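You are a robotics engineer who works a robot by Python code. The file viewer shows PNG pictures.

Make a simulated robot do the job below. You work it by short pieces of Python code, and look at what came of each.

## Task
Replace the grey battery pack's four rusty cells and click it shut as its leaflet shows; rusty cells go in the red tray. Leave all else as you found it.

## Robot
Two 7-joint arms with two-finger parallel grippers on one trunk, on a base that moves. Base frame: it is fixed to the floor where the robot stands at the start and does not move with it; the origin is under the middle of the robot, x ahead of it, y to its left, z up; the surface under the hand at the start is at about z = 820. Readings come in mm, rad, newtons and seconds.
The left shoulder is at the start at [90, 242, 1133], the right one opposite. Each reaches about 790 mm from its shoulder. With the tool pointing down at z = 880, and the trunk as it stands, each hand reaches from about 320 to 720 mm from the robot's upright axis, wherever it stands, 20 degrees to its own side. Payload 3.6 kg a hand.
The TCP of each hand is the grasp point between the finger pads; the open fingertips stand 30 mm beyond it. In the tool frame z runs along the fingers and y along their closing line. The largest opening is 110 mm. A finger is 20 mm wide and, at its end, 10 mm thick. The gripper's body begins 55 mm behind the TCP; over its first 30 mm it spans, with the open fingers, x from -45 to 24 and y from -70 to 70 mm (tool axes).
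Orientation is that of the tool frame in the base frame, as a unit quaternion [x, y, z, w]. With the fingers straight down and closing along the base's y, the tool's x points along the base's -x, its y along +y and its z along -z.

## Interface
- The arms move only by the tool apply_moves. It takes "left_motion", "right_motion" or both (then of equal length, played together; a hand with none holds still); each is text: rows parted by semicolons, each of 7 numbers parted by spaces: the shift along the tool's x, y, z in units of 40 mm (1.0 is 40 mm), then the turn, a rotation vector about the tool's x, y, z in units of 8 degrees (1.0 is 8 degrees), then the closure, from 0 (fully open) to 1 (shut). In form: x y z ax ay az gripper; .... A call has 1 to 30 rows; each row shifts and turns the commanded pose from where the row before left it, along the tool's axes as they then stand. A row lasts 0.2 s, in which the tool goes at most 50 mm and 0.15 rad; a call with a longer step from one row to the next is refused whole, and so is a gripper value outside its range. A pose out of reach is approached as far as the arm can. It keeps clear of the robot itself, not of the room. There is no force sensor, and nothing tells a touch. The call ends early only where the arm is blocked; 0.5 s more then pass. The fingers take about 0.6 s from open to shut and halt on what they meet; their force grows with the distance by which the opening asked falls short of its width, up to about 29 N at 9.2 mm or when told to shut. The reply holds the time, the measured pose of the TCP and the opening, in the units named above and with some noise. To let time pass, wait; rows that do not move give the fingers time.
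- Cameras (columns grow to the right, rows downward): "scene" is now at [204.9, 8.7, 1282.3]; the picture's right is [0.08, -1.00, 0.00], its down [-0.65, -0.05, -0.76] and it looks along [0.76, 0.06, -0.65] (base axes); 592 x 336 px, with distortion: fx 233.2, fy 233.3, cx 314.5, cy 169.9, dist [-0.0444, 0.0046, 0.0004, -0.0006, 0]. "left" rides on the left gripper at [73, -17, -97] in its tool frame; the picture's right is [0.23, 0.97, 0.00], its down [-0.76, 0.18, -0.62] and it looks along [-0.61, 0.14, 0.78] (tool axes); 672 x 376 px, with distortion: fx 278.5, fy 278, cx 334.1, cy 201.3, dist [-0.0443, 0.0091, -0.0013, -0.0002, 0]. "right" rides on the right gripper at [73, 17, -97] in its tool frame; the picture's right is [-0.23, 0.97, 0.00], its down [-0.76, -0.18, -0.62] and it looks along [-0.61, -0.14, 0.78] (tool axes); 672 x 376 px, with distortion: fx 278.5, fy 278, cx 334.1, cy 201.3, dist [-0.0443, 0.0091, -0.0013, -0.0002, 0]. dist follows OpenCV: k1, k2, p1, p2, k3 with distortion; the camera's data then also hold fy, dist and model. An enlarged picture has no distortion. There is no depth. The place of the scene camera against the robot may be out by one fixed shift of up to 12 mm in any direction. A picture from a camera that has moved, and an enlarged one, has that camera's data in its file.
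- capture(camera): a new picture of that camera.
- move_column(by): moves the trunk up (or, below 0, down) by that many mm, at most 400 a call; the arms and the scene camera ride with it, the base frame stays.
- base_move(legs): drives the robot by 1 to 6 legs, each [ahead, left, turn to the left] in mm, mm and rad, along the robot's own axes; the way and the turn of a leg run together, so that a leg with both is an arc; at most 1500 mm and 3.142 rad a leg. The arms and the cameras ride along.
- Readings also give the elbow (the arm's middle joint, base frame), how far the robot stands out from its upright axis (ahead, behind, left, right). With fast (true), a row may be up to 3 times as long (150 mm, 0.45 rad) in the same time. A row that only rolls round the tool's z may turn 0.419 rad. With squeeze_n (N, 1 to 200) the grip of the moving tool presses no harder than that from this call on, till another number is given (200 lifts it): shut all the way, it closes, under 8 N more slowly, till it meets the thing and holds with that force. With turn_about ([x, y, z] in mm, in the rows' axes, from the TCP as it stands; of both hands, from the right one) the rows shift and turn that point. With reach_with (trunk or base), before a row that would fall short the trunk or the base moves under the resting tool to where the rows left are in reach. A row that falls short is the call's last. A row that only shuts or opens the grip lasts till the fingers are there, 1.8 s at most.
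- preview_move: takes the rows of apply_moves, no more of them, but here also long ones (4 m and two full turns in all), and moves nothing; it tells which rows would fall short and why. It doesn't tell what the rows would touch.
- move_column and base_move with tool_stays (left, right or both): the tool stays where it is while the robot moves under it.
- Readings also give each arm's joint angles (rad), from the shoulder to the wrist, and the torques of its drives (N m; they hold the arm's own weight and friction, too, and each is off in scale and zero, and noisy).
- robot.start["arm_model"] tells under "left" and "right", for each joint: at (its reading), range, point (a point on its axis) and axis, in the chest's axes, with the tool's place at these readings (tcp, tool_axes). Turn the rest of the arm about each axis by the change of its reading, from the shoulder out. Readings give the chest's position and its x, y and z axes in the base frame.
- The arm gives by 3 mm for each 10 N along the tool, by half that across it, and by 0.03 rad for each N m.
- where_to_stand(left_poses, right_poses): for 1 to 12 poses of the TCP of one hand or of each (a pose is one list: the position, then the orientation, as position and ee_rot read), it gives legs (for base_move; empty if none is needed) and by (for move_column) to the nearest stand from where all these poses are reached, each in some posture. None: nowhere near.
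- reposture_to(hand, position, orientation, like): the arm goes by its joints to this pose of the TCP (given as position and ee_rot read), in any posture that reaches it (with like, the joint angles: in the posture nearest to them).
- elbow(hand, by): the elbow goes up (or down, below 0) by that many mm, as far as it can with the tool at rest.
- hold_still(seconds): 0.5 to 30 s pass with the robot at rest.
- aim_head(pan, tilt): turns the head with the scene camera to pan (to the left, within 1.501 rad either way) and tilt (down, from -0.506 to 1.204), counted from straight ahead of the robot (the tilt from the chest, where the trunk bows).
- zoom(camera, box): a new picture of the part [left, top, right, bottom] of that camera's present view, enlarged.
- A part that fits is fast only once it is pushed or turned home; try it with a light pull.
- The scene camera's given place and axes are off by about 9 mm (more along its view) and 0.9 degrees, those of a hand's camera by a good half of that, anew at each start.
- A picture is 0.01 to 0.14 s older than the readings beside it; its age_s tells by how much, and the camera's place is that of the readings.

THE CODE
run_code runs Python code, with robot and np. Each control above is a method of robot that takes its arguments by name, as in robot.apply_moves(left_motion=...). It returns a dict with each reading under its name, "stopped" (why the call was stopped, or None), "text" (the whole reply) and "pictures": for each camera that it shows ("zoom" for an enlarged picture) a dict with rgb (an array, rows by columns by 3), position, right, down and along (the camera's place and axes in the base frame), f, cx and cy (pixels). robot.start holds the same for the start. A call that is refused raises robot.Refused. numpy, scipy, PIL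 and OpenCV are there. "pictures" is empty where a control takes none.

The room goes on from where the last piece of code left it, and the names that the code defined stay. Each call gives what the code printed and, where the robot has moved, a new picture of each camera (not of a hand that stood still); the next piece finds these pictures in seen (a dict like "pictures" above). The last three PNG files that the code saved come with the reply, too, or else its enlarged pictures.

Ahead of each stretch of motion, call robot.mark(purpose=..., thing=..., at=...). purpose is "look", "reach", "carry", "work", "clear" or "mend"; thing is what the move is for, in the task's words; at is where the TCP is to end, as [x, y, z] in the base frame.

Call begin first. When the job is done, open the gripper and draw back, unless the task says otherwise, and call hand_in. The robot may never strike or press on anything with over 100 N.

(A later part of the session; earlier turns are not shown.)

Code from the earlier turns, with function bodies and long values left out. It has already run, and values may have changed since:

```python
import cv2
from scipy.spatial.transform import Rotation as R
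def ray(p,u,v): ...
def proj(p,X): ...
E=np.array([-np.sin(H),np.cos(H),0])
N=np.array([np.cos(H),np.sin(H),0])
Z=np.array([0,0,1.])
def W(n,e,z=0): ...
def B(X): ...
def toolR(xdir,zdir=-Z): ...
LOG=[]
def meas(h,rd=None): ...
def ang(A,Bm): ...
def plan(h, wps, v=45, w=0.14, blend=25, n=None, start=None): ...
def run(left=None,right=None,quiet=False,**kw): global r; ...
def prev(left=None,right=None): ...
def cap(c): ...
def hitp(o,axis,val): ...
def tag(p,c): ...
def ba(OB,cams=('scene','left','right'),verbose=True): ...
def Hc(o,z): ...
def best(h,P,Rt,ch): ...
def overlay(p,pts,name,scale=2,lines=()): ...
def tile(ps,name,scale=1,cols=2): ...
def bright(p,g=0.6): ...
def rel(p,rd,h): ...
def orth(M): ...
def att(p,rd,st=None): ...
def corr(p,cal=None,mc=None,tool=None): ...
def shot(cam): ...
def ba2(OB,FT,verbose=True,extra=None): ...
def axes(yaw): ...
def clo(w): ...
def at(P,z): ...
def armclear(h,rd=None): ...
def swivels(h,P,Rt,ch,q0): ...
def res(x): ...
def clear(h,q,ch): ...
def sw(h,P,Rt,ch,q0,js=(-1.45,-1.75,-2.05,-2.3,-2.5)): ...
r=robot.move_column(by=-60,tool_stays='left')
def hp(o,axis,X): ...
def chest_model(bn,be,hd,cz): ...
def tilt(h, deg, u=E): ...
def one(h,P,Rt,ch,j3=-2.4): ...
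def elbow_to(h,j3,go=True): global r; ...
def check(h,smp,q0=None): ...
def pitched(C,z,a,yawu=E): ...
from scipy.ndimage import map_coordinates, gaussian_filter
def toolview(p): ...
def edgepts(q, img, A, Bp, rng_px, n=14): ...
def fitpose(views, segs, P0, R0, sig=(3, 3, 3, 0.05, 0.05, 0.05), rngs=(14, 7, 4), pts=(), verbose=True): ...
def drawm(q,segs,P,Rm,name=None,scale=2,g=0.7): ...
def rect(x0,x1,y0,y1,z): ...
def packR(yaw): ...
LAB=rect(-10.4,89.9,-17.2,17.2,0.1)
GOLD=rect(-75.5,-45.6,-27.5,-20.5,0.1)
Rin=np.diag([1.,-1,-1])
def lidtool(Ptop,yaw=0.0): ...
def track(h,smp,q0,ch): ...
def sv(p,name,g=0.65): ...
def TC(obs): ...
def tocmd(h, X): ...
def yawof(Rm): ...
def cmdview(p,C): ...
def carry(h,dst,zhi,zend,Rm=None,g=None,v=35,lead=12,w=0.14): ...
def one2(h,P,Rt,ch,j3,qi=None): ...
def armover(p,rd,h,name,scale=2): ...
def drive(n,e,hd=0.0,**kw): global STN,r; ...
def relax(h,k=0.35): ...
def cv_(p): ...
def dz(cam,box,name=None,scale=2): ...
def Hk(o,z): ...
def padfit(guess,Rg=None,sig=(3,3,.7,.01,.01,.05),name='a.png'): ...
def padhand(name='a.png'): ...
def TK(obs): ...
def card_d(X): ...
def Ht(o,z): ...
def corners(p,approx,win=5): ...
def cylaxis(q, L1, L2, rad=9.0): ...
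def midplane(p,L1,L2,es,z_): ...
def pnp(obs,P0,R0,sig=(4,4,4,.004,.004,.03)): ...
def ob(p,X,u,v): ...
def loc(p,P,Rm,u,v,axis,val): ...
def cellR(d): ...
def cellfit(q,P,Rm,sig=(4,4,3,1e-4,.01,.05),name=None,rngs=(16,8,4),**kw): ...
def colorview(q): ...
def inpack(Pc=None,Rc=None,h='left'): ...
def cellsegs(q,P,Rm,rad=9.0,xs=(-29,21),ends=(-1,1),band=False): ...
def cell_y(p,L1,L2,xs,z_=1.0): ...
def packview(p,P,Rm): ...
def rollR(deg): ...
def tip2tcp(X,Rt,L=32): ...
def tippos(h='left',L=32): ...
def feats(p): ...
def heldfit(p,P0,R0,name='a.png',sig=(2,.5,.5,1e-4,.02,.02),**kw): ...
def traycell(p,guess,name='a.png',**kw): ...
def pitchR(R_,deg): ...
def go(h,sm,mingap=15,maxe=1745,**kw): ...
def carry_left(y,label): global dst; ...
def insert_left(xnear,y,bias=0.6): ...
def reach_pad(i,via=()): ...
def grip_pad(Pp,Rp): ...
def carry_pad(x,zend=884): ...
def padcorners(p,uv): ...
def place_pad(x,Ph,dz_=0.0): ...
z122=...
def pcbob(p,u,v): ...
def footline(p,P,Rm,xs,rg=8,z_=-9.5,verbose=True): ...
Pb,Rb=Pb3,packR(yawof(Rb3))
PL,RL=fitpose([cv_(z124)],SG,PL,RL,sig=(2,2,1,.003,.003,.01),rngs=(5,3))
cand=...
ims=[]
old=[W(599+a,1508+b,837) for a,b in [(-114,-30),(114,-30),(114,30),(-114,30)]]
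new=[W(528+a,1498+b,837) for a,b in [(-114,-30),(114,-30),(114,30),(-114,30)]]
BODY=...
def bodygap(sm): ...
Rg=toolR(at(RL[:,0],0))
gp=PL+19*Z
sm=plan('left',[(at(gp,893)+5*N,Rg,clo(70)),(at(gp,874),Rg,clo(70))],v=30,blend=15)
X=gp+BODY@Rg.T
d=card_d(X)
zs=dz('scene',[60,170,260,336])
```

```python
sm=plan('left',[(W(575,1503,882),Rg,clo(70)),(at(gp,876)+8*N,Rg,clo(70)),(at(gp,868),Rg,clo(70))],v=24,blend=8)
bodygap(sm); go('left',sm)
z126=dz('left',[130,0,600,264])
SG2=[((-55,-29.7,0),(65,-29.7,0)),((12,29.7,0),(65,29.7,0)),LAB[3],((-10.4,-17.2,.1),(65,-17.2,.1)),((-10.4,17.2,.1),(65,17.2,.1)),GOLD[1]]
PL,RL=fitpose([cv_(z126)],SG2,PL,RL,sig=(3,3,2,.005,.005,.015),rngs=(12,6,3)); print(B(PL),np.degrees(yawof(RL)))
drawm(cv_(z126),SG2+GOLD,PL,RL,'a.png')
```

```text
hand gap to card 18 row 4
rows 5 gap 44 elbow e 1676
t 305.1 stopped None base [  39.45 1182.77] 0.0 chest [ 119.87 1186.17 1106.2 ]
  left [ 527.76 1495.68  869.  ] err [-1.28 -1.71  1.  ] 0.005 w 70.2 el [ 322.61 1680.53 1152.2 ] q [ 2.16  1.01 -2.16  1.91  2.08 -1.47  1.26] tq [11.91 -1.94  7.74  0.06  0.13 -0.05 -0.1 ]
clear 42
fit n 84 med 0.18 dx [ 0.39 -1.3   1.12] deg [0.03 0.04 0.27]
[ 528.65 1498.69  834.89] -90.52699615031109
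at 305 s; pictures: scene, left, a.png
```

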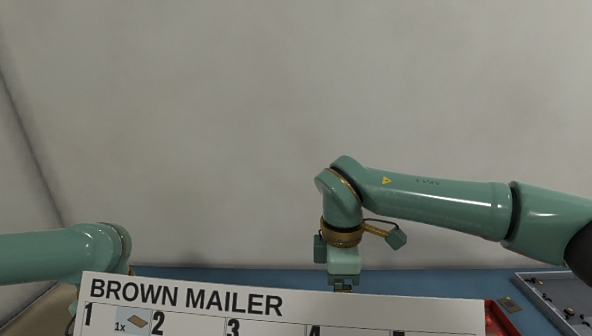

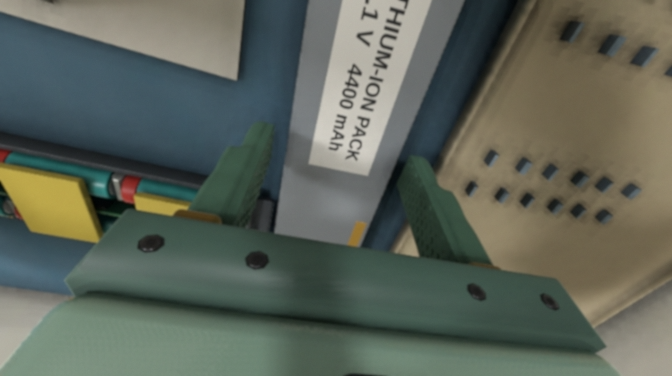

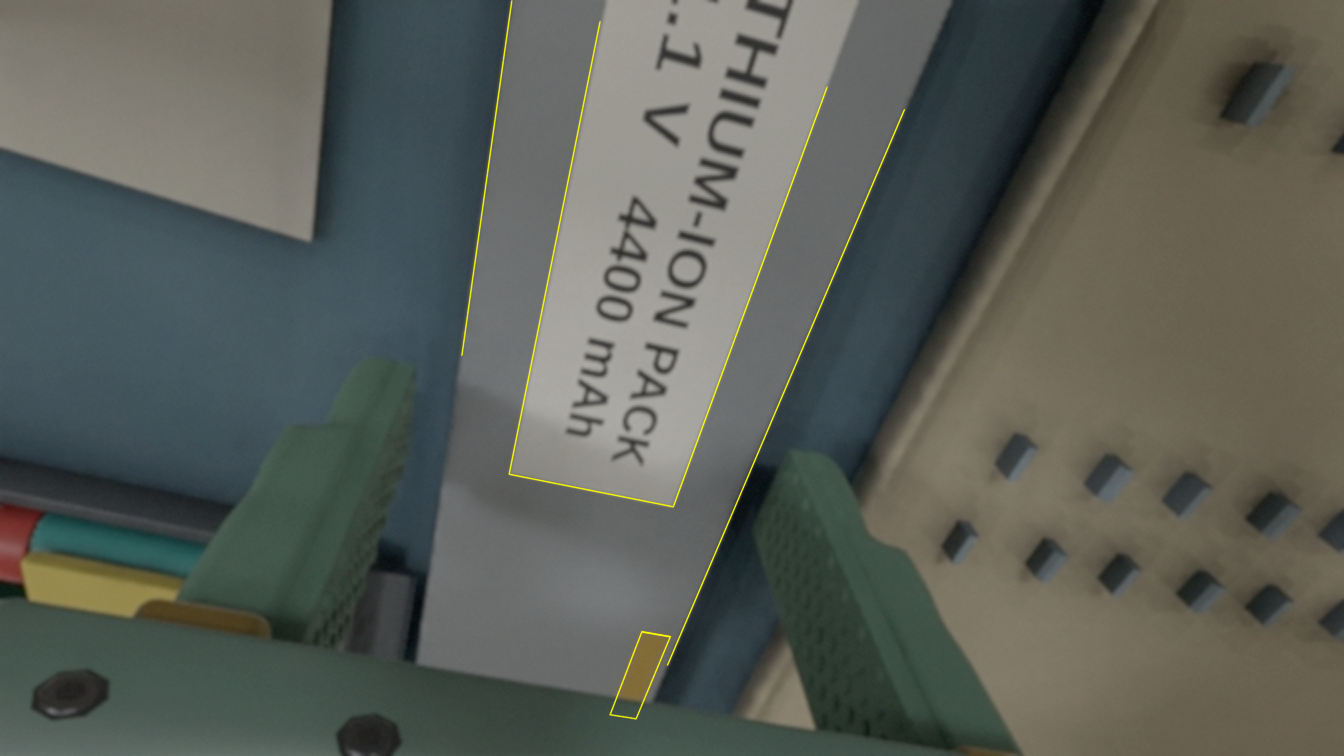

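```python
Rg=toolR(at(RL[:,0],0)); gp=PL+19.3*Z
sm=plan('left',[(gp,Rg,clo(69))],v=7)
go('left',sm+[(gp,Rg,clo(69)),(gp,Rg,1.0)],squeeze_n=200)
def lidhand(name='a.png',P0=None,R0=None):
    zp=dz('left',[130,0,600,264])
    S=[((-40,-29.7,0),(-12,-29.7,0)),((14,-29.7,0),(62,-29.7,0)),((14,29.7,0),(62,29.7,0)),LAB[3],((-10.4,-17.2,.1),(62,-17.2,.1)),((-10.4,17.2,.1),(62,17.2,.1)),GOLD[1]]
    P,Rm=fitpose([toolview(zp)],S,np.array([0,0,19.3]) if P0 is None else P0,Rin if R0 is None else R0,sig=(3,1,2,.01,.05,.01),rngs=(12,6,3))
    print('lid in hand',P,np.degrees(R.from_matrix(Rin.T@Rm).as_rotvec())); drawm(toolview(zp),S,P,Rm,name); return P,Rm,zp
Pl,Rl,_=lidhand('b.png')
if 58.5<r['left_gripper_width']<60.2:
    robot.mark(purpose='carry',thing='lid onto the battery pack',at=list(map(float,at(Pb,866))))
    sm=plan('left',[(at(gp,876),),(at(gp,892)+35*N+3*E,)],v=16,blend=8); bodygap(sm); go('left',sm)
    Pl,Rl,_=lidhand('a.png',Pl,Rl)
```

```text
rows 4 gap 47 elbow e 1677
t 306.6 stopped None base [  39.45 1182.77] 0.0 chest [ 119.82 1186.31 1106.2 ]
  left [ 528.05 1498.1   854.1 ] err [-0.6  -0.59 -0.09] 0.004 w 59.3 el [ 319.51 1677.81 1146.  ] q [ 2.12  1.01 -2.17  1.89  2.05 -1.43  1.25] tq [11.46 -2.45  8.07 -0.2  -0.06  0.02 -0.09]
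clear 49
fit n 98 med 0.18 dx [ 0.97 -0.02  1.11] deg [ 0.03 -0.17 -0.15]
lid in hand [ 0.97  0.02 18.19] [ 0.03 -0.17 -0.15]
hand gap to card 18 row 1
rows 5 gap 45 elbow e 1678
t 307.8 stopped None base [  39.45 1182.77] 0.0 chest [ 119.91 1186.26 1106.2 ]
  left [ 561.27 1502.46  891.2 ] err [-2.38  0.77 -0.8 ] 0.005 w 59.3 el [ 335.12 1667.14 1162.8 ] q [ 2.16  0.95 -2.12  1.76  2.18 -1.53  1.19] tq [13.12 -2.1   7.91 -0.14  0.02  0.12 -0.06]
clear 66
fit n 98 med 0.19 dx [0.05 0.   0.06] deg [ 0.04  0.05 -0.03]
lid in hand [ 1.02  0.02 18.13] [ 0.07 -0.12 -0.18]
at 308 s; pictures: scene, left, b.png, a.png
```

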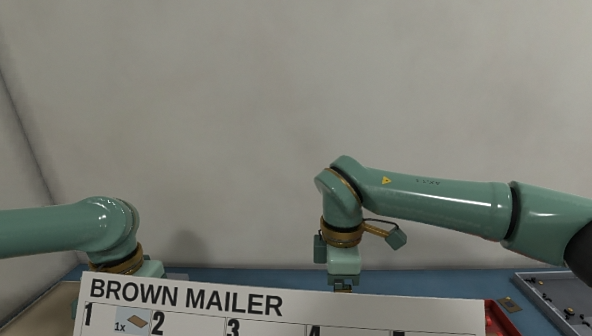

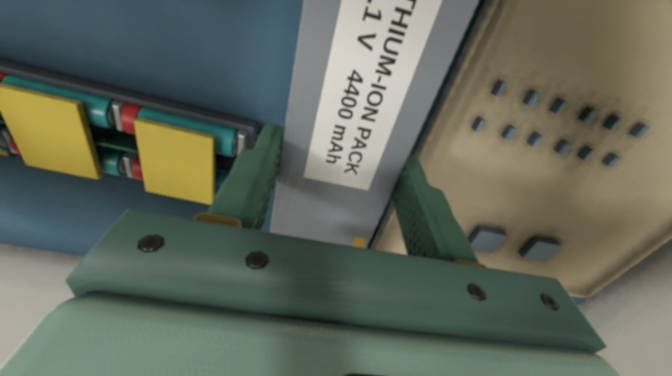

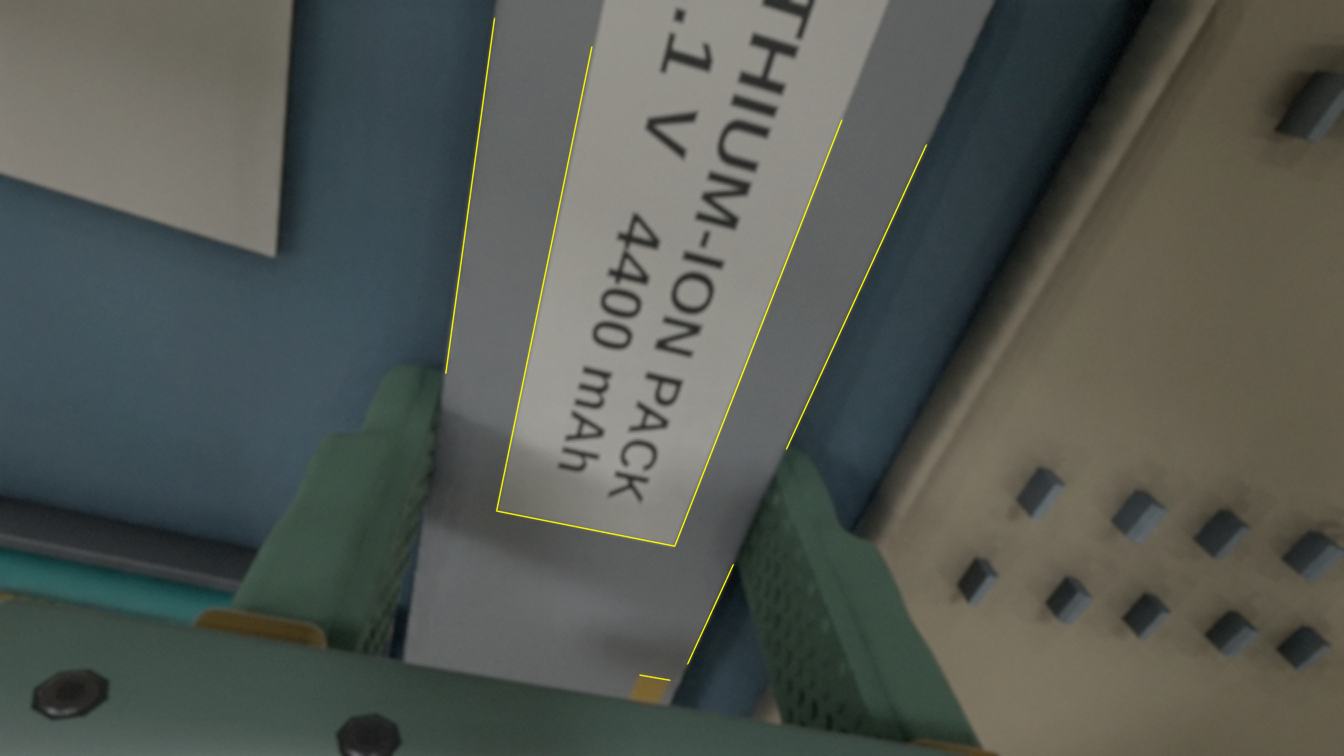

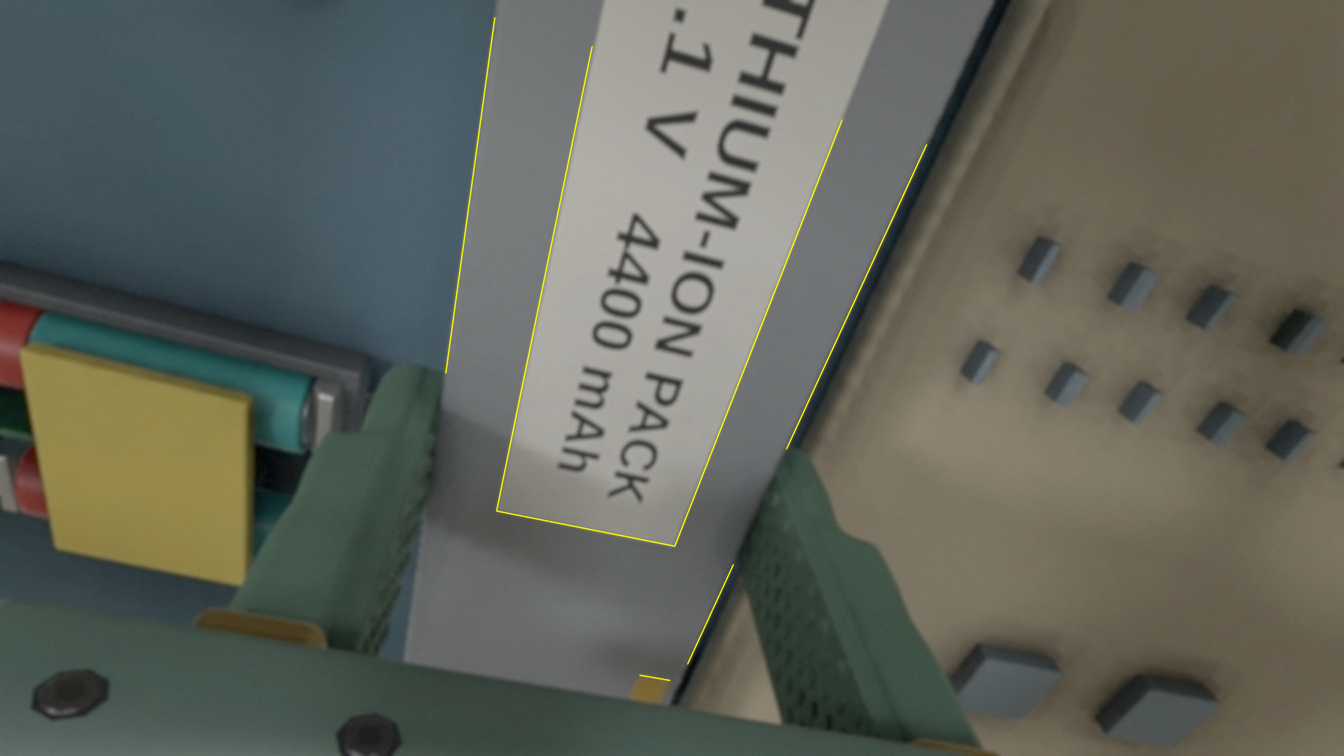

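```python
def lidT(x,y,zb,dyaw=0.0,pitch=0.0):
    # tool pose that puts the lid's bottom edge zb above the rim, offset x,y in the pack's axes
    Rw=packR(yawof(Rb)+np.radians(dyaw))@R.from_rotvec([0,np.radians(pitch),0]).as_matrix(); Rt=Rw@Rl.T
    return Pb+Rb@np.array([x,y,zb+16.0])-Rt@Pl,Rt
hv,Rt=lidT(0,0,42)
sm=plan('left',[(W(598,1495,905),toolR(np.cos(1.35)*E-np.sin(1.35)*N)),(W(602,1390,908),Rt),(hv,Rt)],v=28,w=0.125,blend=20)
bodygap(sm); go('left',sm)
if armclear('left')<55: elbow_to('left',-2.28)
z127=dz('right',[280,130,420,255]); sv(z127,'a.png')
Pl,Rl,z128=lidhand('b.png',Pl,Rl)
```

```text
hand gap to card 42 row 0
rows 16 gap 29 elbow e 1659
t 311.4 stopped None base [  39.45 1182.77] 0.0 chest [ 119.79 1185.55 1106.1 ]
  left [ 601.43 1335.04  907.6 ] err [1.97 1.   0.84] 0.012 w 59.3 el [ 420.85 1556.65 1138.6 ] q [ 1.94  0.53 -1.8   1.56  2.21 -1.7  -0.07] tq [15.38  0.22  8.75 -0.12  0.    0.03 -0.16]
clear 29
left elbow by 79 [ 2.25  0.39 -2.28  1.56  2.41 -1.29 -0.33] (np.float64(56.6840908968716), array([ 414.7 , 1524.71, 1212.16]))
t 312.6 stopped None base [  39.45 1182.77] 0.0 chest [ 121.08 1185.92 1108.5 ]
  left [ 601.12 1335.3   907.5 ] err [1.65 1.26 0.74] 0.004 w 59.3 el [ 413.23 1523.23 1221.6 ] q [ 2.26  0.38 -2.3   1.55  2.42 -1.27 -0.35] tq [15.33  0.39  7.23 -2.13  0.08 -0.07 -0.1 ]
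clear 59
fit n 98 med 0.2 dx [0.24 0.13 0.39] deg [-0.05 -0.06  0.03]
lid in hand [ 1.26 -0.11 17.74] [ 0.01 -0.18 -0.15]
at 313 s; pictures: scene, left, a.png, b.png
```

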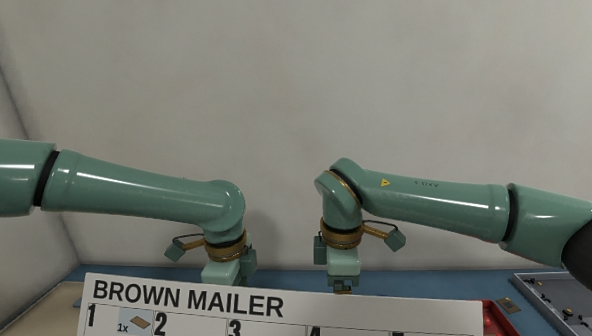

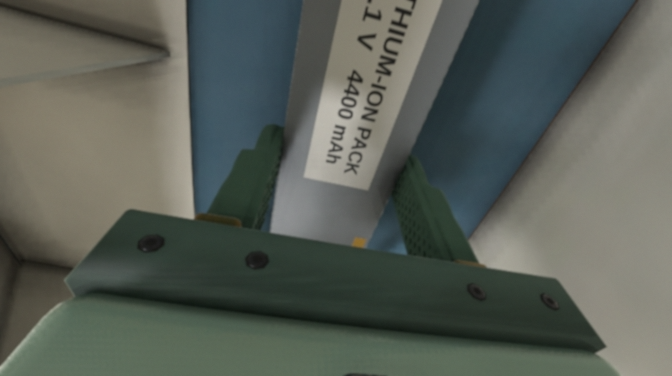

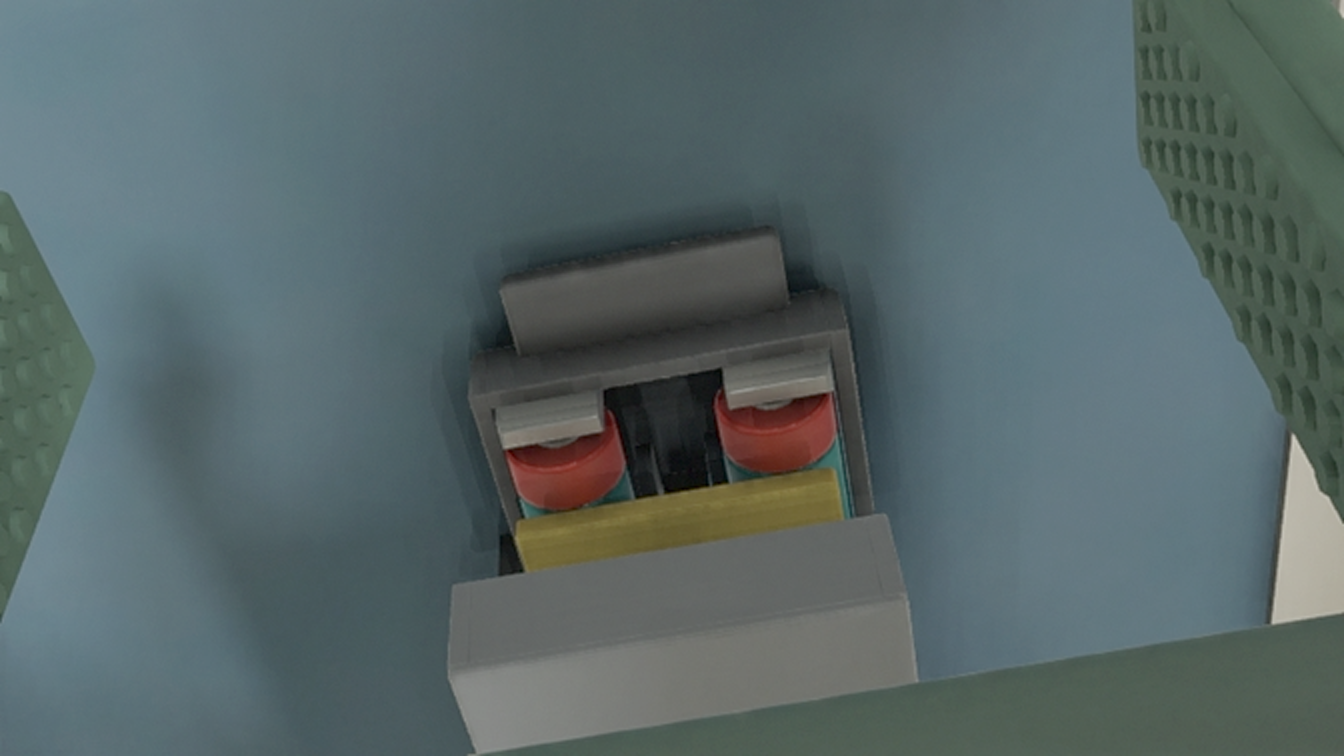

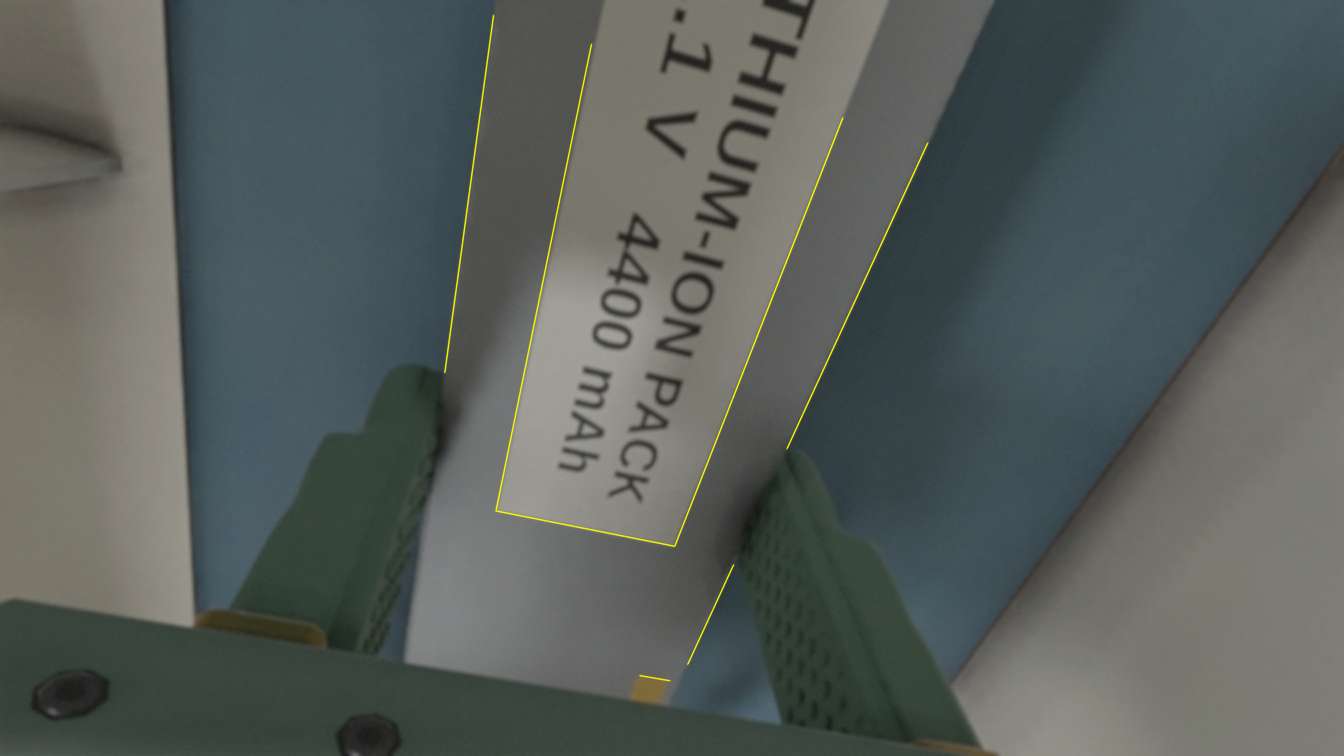

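```python
PbR,RbR=pnp([ob(z127,(-113.9,-29.7,0),471,394),ob(z127,(-113.9,29.7,0),848,326),ob(z127,(-108.4,-25.2,5),502,441),ob(z127,(-108.4,-10.3,5),602,424),ob(z127,(-108.4,10.3,5),729,402),ob(z127,(-108.4,25.2,5),831,384),ob(z127,(-125.3,-20.9,-6.5),500,290),ob(z127,(-125.3,20.9,-6.5),778,237)],Pb,Rb,sig=(3,3,1.0,.004,.004,.004))
def lidend(p,bot,top,zg,P=None,Rm=None):
    P=PbR if P is None else P; Rm=RbR if Rm is None else Rm
    for z_ in (zg-1,zg,zg+1):
        a,b=[loc(p,P,Rm,*uv,2,z_) for uv in bot]; c,d=[loc(p,P,Rm,*uv,2,z_+16) for uv in top]
        print('z',z_,'bottom mid',np.round((a+b)[:2]/2,2),'w',round(b[1]-a[1],2),'top mid',np.round((c+d)[:2]/2,2),'w',round(d[1]-c[1],2),'yaw',round(np.degrees((a[0]-b[0]+c[0]-d[0])/119),2))
lidend(z127,[(453,585),(888,514)],[(448,671),(909,593)],43)
def lidyaw(zp):
    k=footline(zp,Pb,Rb,(-70,65),rg=14); P_,R_=zp['cmd']
    ly=np.degrees(yawof(R_@Rl)-yawof(Rb)); X=Rb.T@(P_+R_@(Pl+Rl@[0,0,-16])-Pb)
    print('lid by command',X,'yaw',round(ly,2),'| foot y0',round(k[1],2),'slope',round(np.degrees(k[0]),2),'-> true yaw',round(ly+np.degrees(k[0])+2.45,2),'true y',round(X[1]-(k[1]-97.9),2))
lidyaw(z128)
footline(z122,*pnp([ob(z122,(36.2,25.2,5),552,167),ob(z122,(36.2,10.3,5),655,190),ob(z122,(36.2,-10.3,5),784,224),ob(z122,(36.2,-25.2,5),881,246),pcbob(z122,741,117),pcbob(z122,585,746)],Pb,Rb,sig=(3,3,1.5,.002,.002,.01)),(-70,45),rg=14)
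```

```text
pnp [ 598.12 1332.53  834.41] yaw 1.5 tilt [-0.05  0.12] res [-1.8  0.4  1.   1.4  0.4 -1.8 -2.3 -1.3  0.8 -1.6 -1.3 -0.9  3.4  5.8 -0.2  8.1]
z 42 bottom mid [-113.45   -0.46] w 58.9 top mid [-113.97   -0.24] w 58.93 yaw 0.82
z 43 bottom mid [-114.36   -0.35] w 58.54 top mid [-114.97   -0.12] w 58.53 yaw 0.82
z 44 bottom mid [-115.27   -0.24] w 58.18 top mid [-115.97   -0.  ] w 58.13 yaw 0.81
foot n 26 slope deg -1.94 y mid 99.9 at -12 rms 0.04
lid by command [ 0.26  0.11 42.39] yaw -0.03 | foot y0 99.5 slope -1.94 -> true yaw 0.48 true y -1.49
pnp [ 599.   1333.56  829.9 ] yaw 0.9 tilt [-0.01 -0.04] res [ 0.7 -0.2 -1.3  0.2  0.4 -0.9 -1.9 -0.8  1.   6.  -0.3  1. ]
foot n 29 slope deg -2.61 y mid 99.76 at -15 rms 0.01
at 313 s; pictures: none, as the robot has not moved
```

```python
PbR,RbR=pnp([ob(z127,(-113.9,-29.7,0),471,394),ob(z127,(-113.9,29.7,0),848,326),ob(z127,(-108.4,-25.2,5),502,441),ob(z127,(-108.4,-10.3,5),602,424),ob(z127,(-108.4,10.3,5),729,402),ob(z127,(-108.4,25.2,5),831,384)],Pb,Rb,sig=(3,3,.5,.004,.004,.01))
print(loc(z127,PbR,RbR,471,394,2,0),loc(z127,PbR,RbR,848,326,2,0),loc(z127,PbR,RbR,476,352,2,-11),loc(z127,PbR,RbR,839,291,2,-11))
lidend(z127,[(453,585),(888,514)],[(448,671),(909,593)],43)
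hv,Rt=lidT(0,0.5,19,dyaw=-0.35)
go('left',plan('left',[(hv,Rt)],v=9))
z129=dz('right',[296,150,408,234]); sv(z129,'a.png')
Pl,Rl,z130=lidhand('b.png',Pl,Rl); lidyaw(z130)
```

```text
pnp [ 598.12 1335.27  831.13] yaw 1.37 tilt [-0.05  0.19] res [ 0.2  1.6 -0.1  2.7  2.3 -1.1 -1.2 -0.5  0.7 -0.7 -2.1  0.1]
[-114.51  -29.62    0.  ] [-114.91   29.85    0.  ] [-114.69  -29.22  -11.  ] [-114.02   29.8   -11.  ]
z 42 bottom mid [-113.42   -0.61] w 60.01 top mid [-113.66   -0.43] w 60.17 yaw 0.7
z 43 bottom mid [-114.33   -0.5 ] w 59.66 top mid [-114.66   -0.31] w 59.77 yaw 0.7
z 44 bottom mid [-115.24   -0.39] w 59.3 top mid [-115.66   -0.19] w 59.37 yaw 0.7
rows 4 gap 41 elbow e 1530
t 313.9 stopped None base [  39.45 1182.77] 0.0 chest [ 117.71 1187.   1108.7 ]
  left [ 598.97 1335.23  884.1 ] err [-0.14  1.4   0.73] 0.005 w 59.3 el [ 422.43 1534.67 1190.1 ] q [ 2.15  0.42 -2.2   1.55  2.3  -1.32 -0.27] tq [15.82  0.52  7.05 -1.68 -0.01  0.02 -0.1 ]
clear 38
fit n 98 med 0.18 dx [-0.06 -0.03 -0.08] deg [-0.07 -0.12  0.02]
lid in hand [ 1.2  -0.08 17.81] [-0.06 -0.3  -0.14]
foot n 26 slope deg -2.11 y mid 98.95 at -12 rms 0.02
lid by command [-0.03  0.45 18.92] yaw -0.37 | foot y0 98.53 slope -2.11 -> true yaw -0.03 true y -0.18
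at 314 s; pictures: scene, left, a.png, b.png
```

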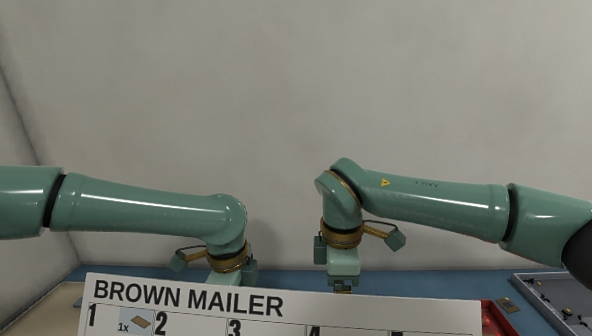

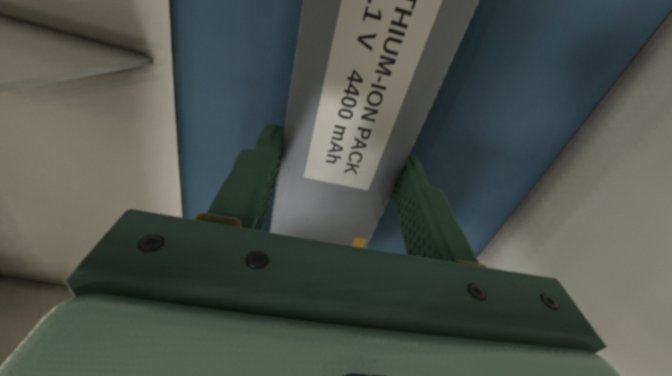

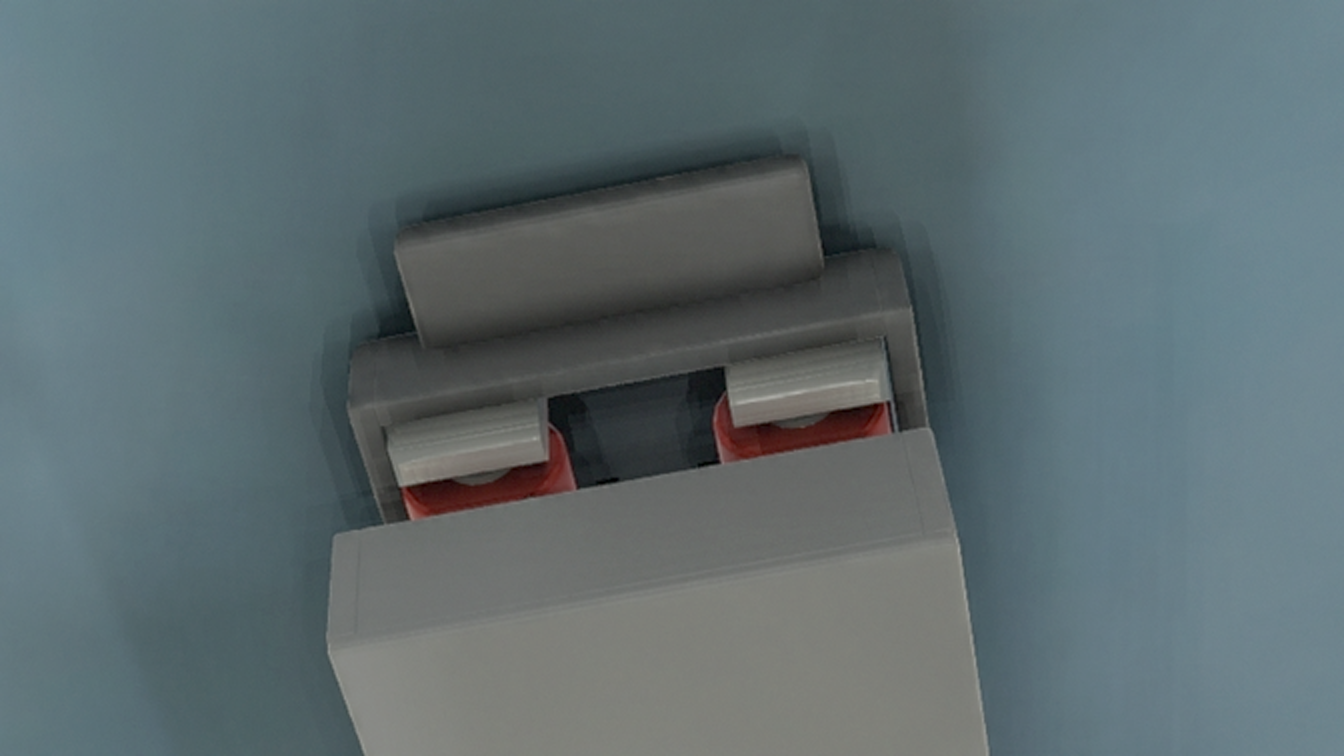

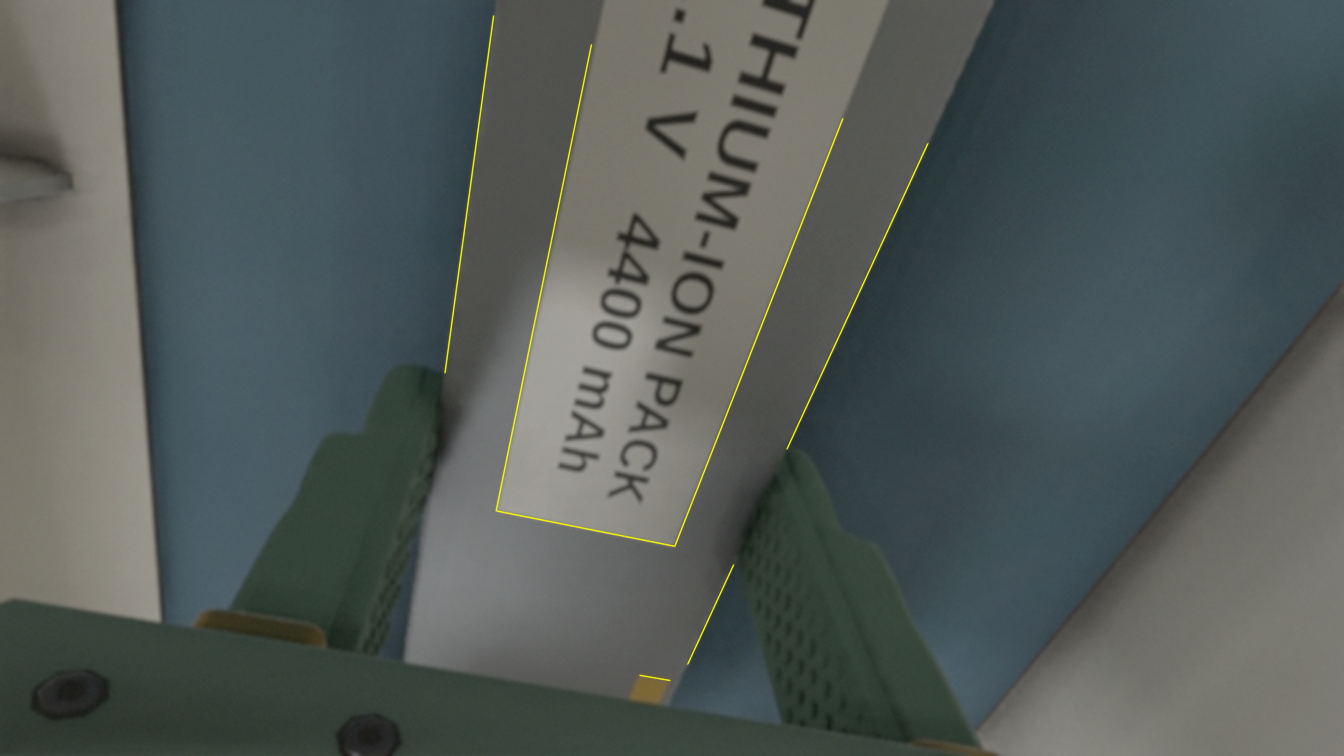

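```python
def relend(p,rim,bot,top,zg):
    a0,b0=[loc(p,PbR,RbR,*uv,2,0) for uv in rim]; m=(a0+b0)/2; print('rim mid',m,'w',round(b0[1]-a0[1],2),'skew',round(a0[0]-b0[0],2))
    for z_ in (zg-1,zg,zg+1):
        a,b=[loc(p,PbR,RbR,*uv,2,z_) for uv in bot]; c,d=[loc(p,PbR,RbR,*uv,2,z_+16) for uv in top]
        print(' z',z_,'bottom off',np.round(((a+b)/2-m)[:2],2),'w',round(b[1]-a[1],2),'top off',np.round(((c+d)/2-m)[:2],2),'w',round(d[1]-c[1],2),'skew',round(a[0]-b[0],2),round(c[0]-d[0],2))
relend(z129,[(348,403),(913,307)],[(334,536),(931,428)],[(327,652),(958,536)],20)
P122,R122=pnp([ob(z122,(36.2,25.2,5),552,167),ob(z122,(36.2,10.3,5),655,190),ob(z122,(36.2,-10.3,5),784,224),ob(z122,(36.2,-25.2,5),881,246)],Pb,Rb,sig=(3,3,1.0,.002,.002,.003))
print('strut tip, pack known',loc(z122,P122,R122,25,164,2,-9.5),' now by command',loc(z130,Pb,Rb,73,190,2,-9.5))
```

```text
rim mid [-114.86   -0.45    0.  ] w 59.63 skew -0.35
 z 19 bottom off [ 1.53 -1.  ] w 59.85 top off [ 2.17 -0.94] w 60.21 skew 0.93 1.64
 z 20 bottom off [ 0.74 -0.9 ] w 59.54 top off [ 1.29 -0.83] w 59.86 skew 0.92 1.63
 z 21 bottom off [-0.06 -0.79] w 59.23 top off [ 0.42 -0.72] w 59.52 skew 0.92 1.62
pnp [ 598.71 1333.78  831.18] yaw 1.45 tilt [ 0.01 -0.  ] res [ 0.8 -0.8 -0.8  0.2  1.1 -0.1 -1.   0.5]
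strut tip, pack known [ 13.9  107.88  -9.5 ]  now by command [ 12.89 108.26  -9.5 ]
at 314 s; pictures: none, as the robot has not moved
```

```python
def edgeline(p,A,Bp,z_,rg=3,P=None,Rm=None):
    P=PbR if P is None else P; Rm=RbR if Rm is None else Rm
    q=cv_(p); img=gaussian_filter(np.asarray(q['rgb']).astype(float),(.8,.8,0))*3
    a=loc(p,P,Rm,*A,2,z_); b=loc(p,P,Rm,*Bp,2,z_); out=[]
    for t,uv,m in edgepts(q,img,P+Rm@a,P+Rm@b,rg,n=40):
        o,w_=ray(q,*uv); o=Rm.T@(o-P); w_=Rm.T@w_; out.append(o+w_*(z_-o[2])/w_[2])
    out=np.array(out); i,j=(1,0) if abs(a[1]-b[1])>abs(a[0]-b[0]) else (0,1); keep=np.ones(len(out),bool)
    for it in range(4):
        k=np.polyfit(out[keep,i],out[keep,j],1); e_=out[:,j]-np.polyval(k,out[:,i]); keep=np.abs(e_)<max(.08,1.8*np.std(e_[keep]))
    yaw=np.degrees(k[0])*(1 if i==1 else -1)
    print('n',keep.sum(),'yaw',round(yaw,2),'mid',np.round(out[keep].mean(0),2),'rms',round(float(np.std(e_[keep])),3)); return k
print('lid bottom'); edgeline(z129,(345,534),(920,430),20)
print('lid top'); edgeline(z129,(340,650),(945,538),36,rg=4)
print('rim'); edgeline(z129,(360,402),(905,308),0,rg=4)
print('tab end'); edgeline(z129,(410,228),(795,156),-11,rg=3)
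print('contacts far edge'); edgeline(z129,(405,484),(885,403),5,rg=3)
z131=dz('right',[280,130,420,255])
print('lid sides'); 
sv(z131,'a.png')
```

```text
lid bottom
n 39 yaw -0.86 mid [-114.48   -0.75   20.  ] rms 0.02
lid top
n 38 yaw -0.89 mid [-114.14    0.14   36.  ] rms 0.023
rim
n 30 yaw 0.17 mid [-114.64    5.66    0.  ] rms 0.301
tab end
n 36 yaw -0.36 mid [-128.61   -1.19  -11.  ] rms 0.031
contacts far edge
n 25 yaw -0.4 mid [-107.02   -0.73    5.  ] rms 0.029
lid sides
at 314 s; pictures: a.png
```

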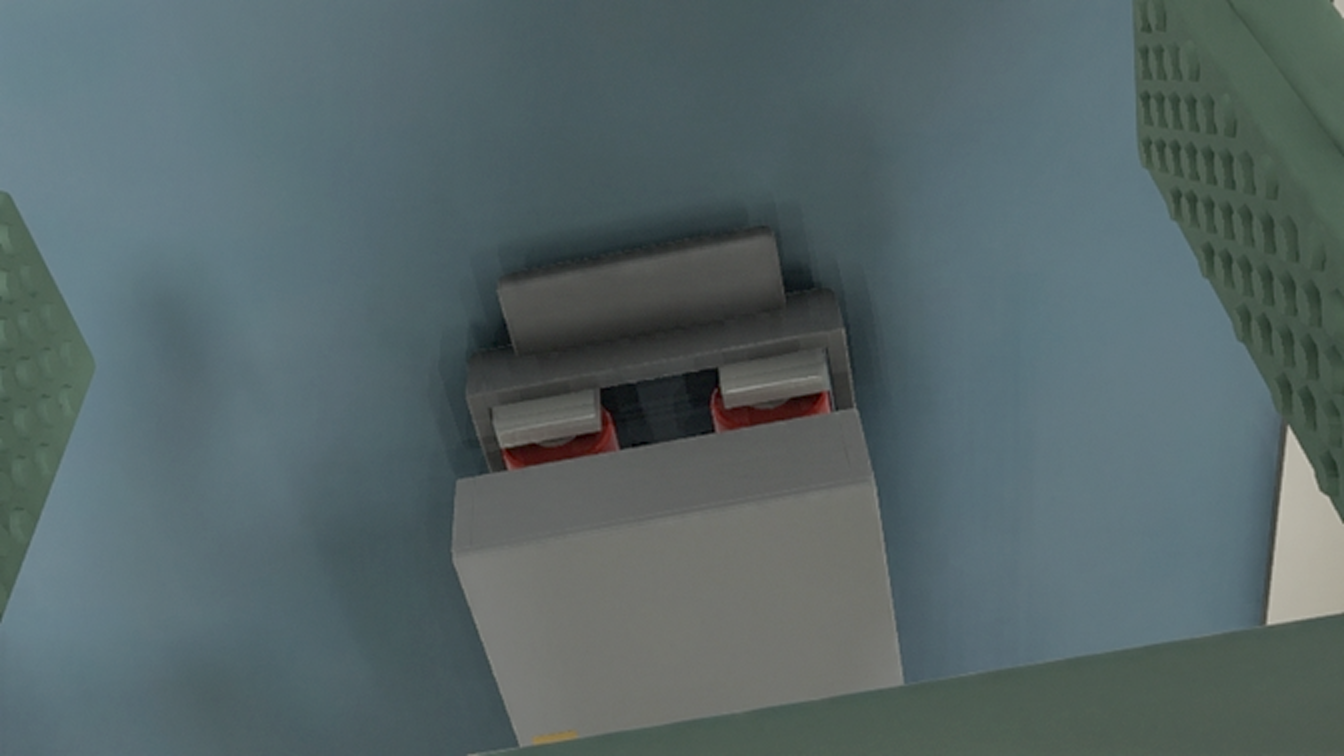

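```python
LX,LY,LYAW=-0.9,0.55,-0.15
w1=lidT(LX,LY,15.5,dyaw=LYAW); w2=lidT(LX,LY,7.5,dyaw=LYAW)
go('left',[(w1[0],w1[1],1.0)]+plan('left',[w2],v=3,start=w1))
z132=dz('right',[296,150,408,234]); sv(z132,'a.png')
Pl2_,Rl2_,z133=lidhand('b.png',Pl,Rl); lidyaw(z133)
```

```text
rows 5 gap 31 elbow e 1533
t 315.2 stopped None base [  39.45 1182.77] 0.0 chest [ 120.62 1186.81 1105.1 ]
  left [ 601.41 1333.83  876.9 ] err [2.37 0.81 4.95] 0.02 w 59.3 el [ 424.27 1537.78 1175.6 ] q [ 2.12  0.43 -2.15  1.55  2.26 -1.36 -0.23] tq [13.16  0.61  6.07 -0.26  0.5   0.28 -0.11]
clear 32
fit n 98 med 0.18 dx [-0.05 -0.03 -0.03] deg [-0.05 -0.26  0.02]
lid in hand [ 1.14 -0.05 17.85] [-0.11 -0.56 -0.11]
foot n 26 slope deg -2.61 y mid 99.44 at -12 rms 0.02
lid by command [-0.9   0.55  7.5 ] yaw -0.15 | foot y0 98.91 slope -2.61 -> true yaw -0.31 true y -0.46
at 315 s; pictures: scene, left, a.png, b.png
```

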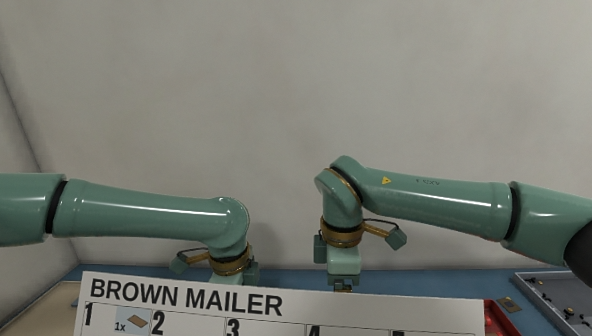

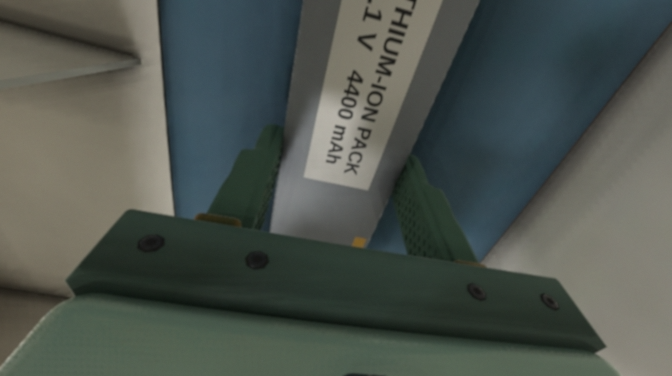

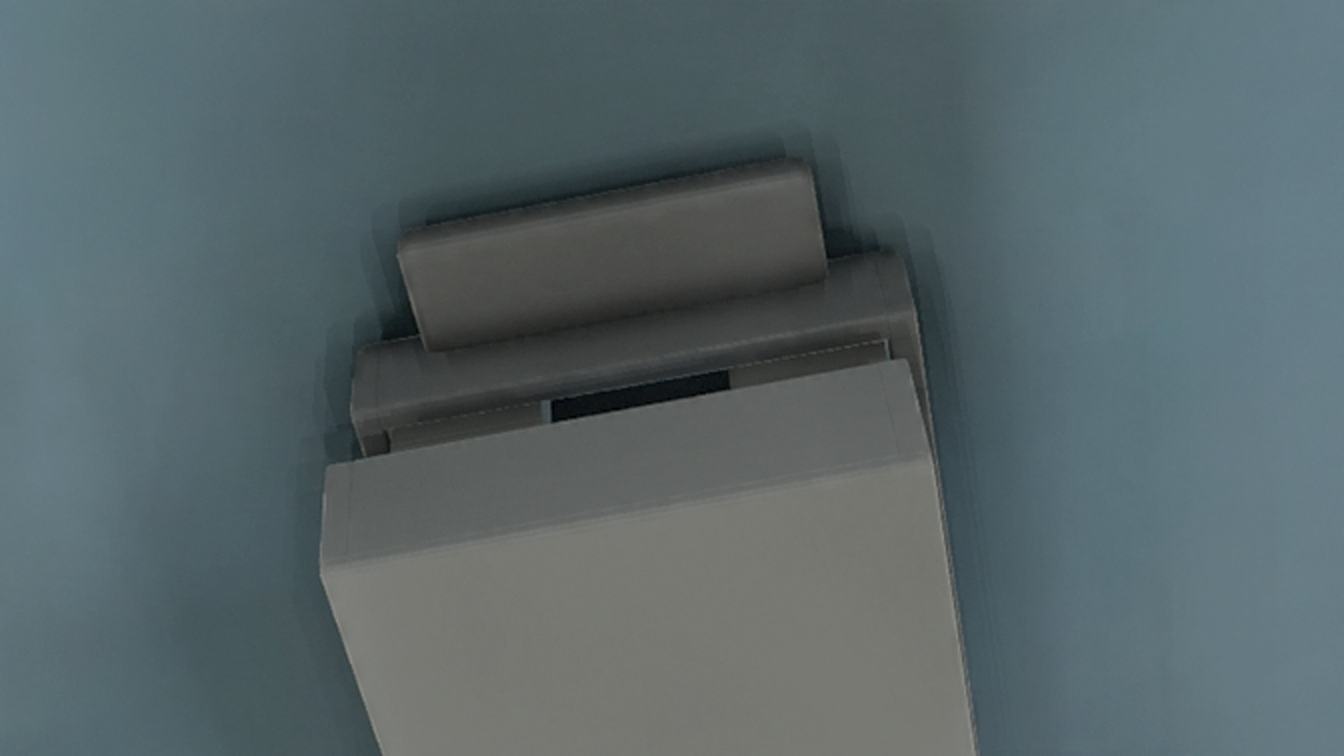

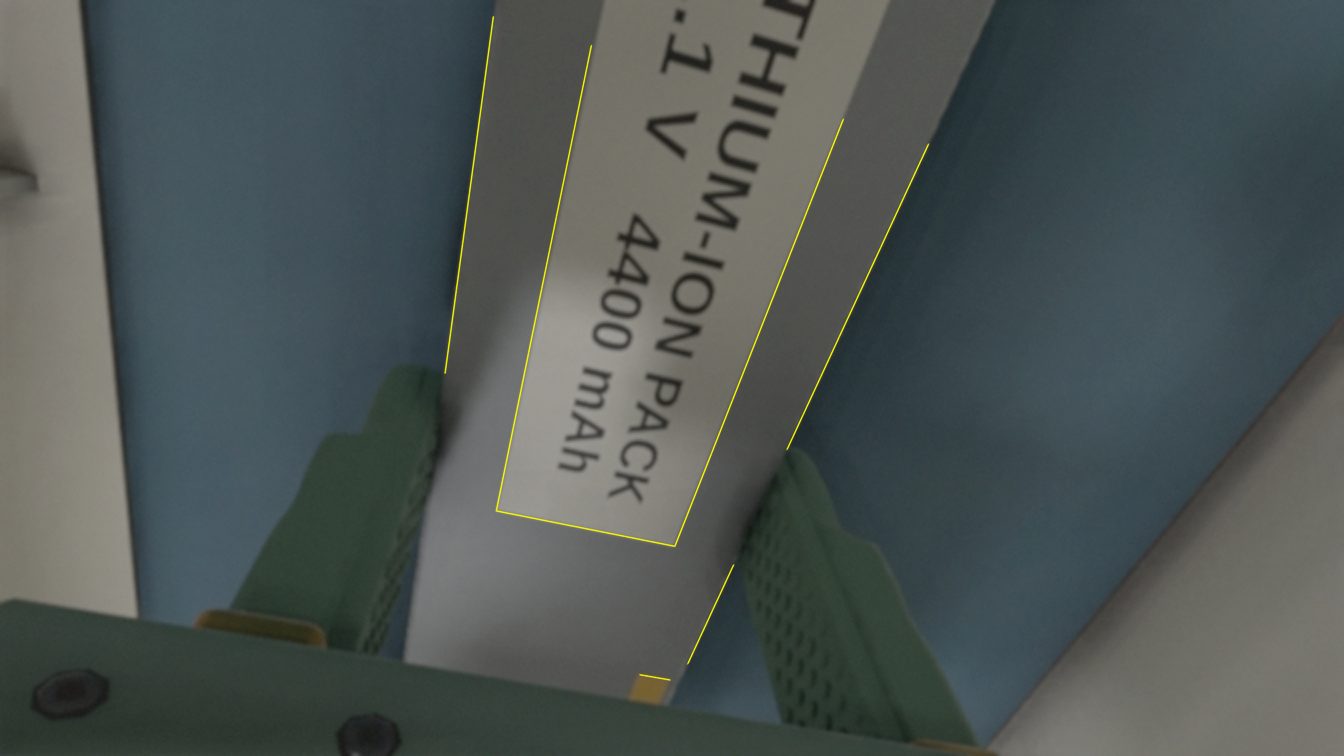

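```python
relend(z132,[(351,408),(916,309)],[(326,466),(906,359)],[(321,572),(932,457)],11)
print('lid bottom'); edgeline(z132,(335,464),(895,361),11)
print('tab end'); edgeline(z132,(410,231),(795,159),-11,rg=3)
for rd in LOG[-2:]:
    Pm,Rr=meas('left',rd); print(B(Pm),'lid rot in pack axes (deg)',np.degrees(R.from_matrix(Rb.T@Rr@Rl).as_rotvec()),'lid bottom centre',Rb.T@(Pm+Rr@(Pl+Rl@[0,0,-16])-Pb))
z134=dz('right',[280,130,420,255]); sv(z134,'a.png',0.5)
```

```text
rim mid [-114.35   -0.24    0.  ] w 59.75 skew 0.04
 z 10 bottom off [-0.98 -2.11] w 59.61 top off [-0.76 -1.82] w 59.77 skew 0.9 1.6
 z 11 bottom off [-1.73 -2.01] w 59.32 top off [-1.58 -1.71] w 59.45 skew 0.89 1.59
 z 12 bottom off [-2.48 -1.91] w 59.02 top off [-2.4 -1.6] w 59.12 skew 0.89 1.58
lid bottom
n 39 yaw -0.91 mid [-116.3    -1.63   11.  ] rms 0.015
tab end
n 34 yaw -0.37 mid [-128.17   -2.23  -11.  ] rms 0.026
[ 598.97 1335.23  884.1 ] lid rot in pack axes (deg) [-0.26 -0.14  0.55] lid bottom centre [ 1.38  0.53 19.65]
[ 601.41 1333.83  876.9 ] lid rot in pack axes (deg) [-0.74 -0.74  0.55] lid bottom centre [ 0.41 -2.23 12.47]
at 315 s; pictures: a.png
```

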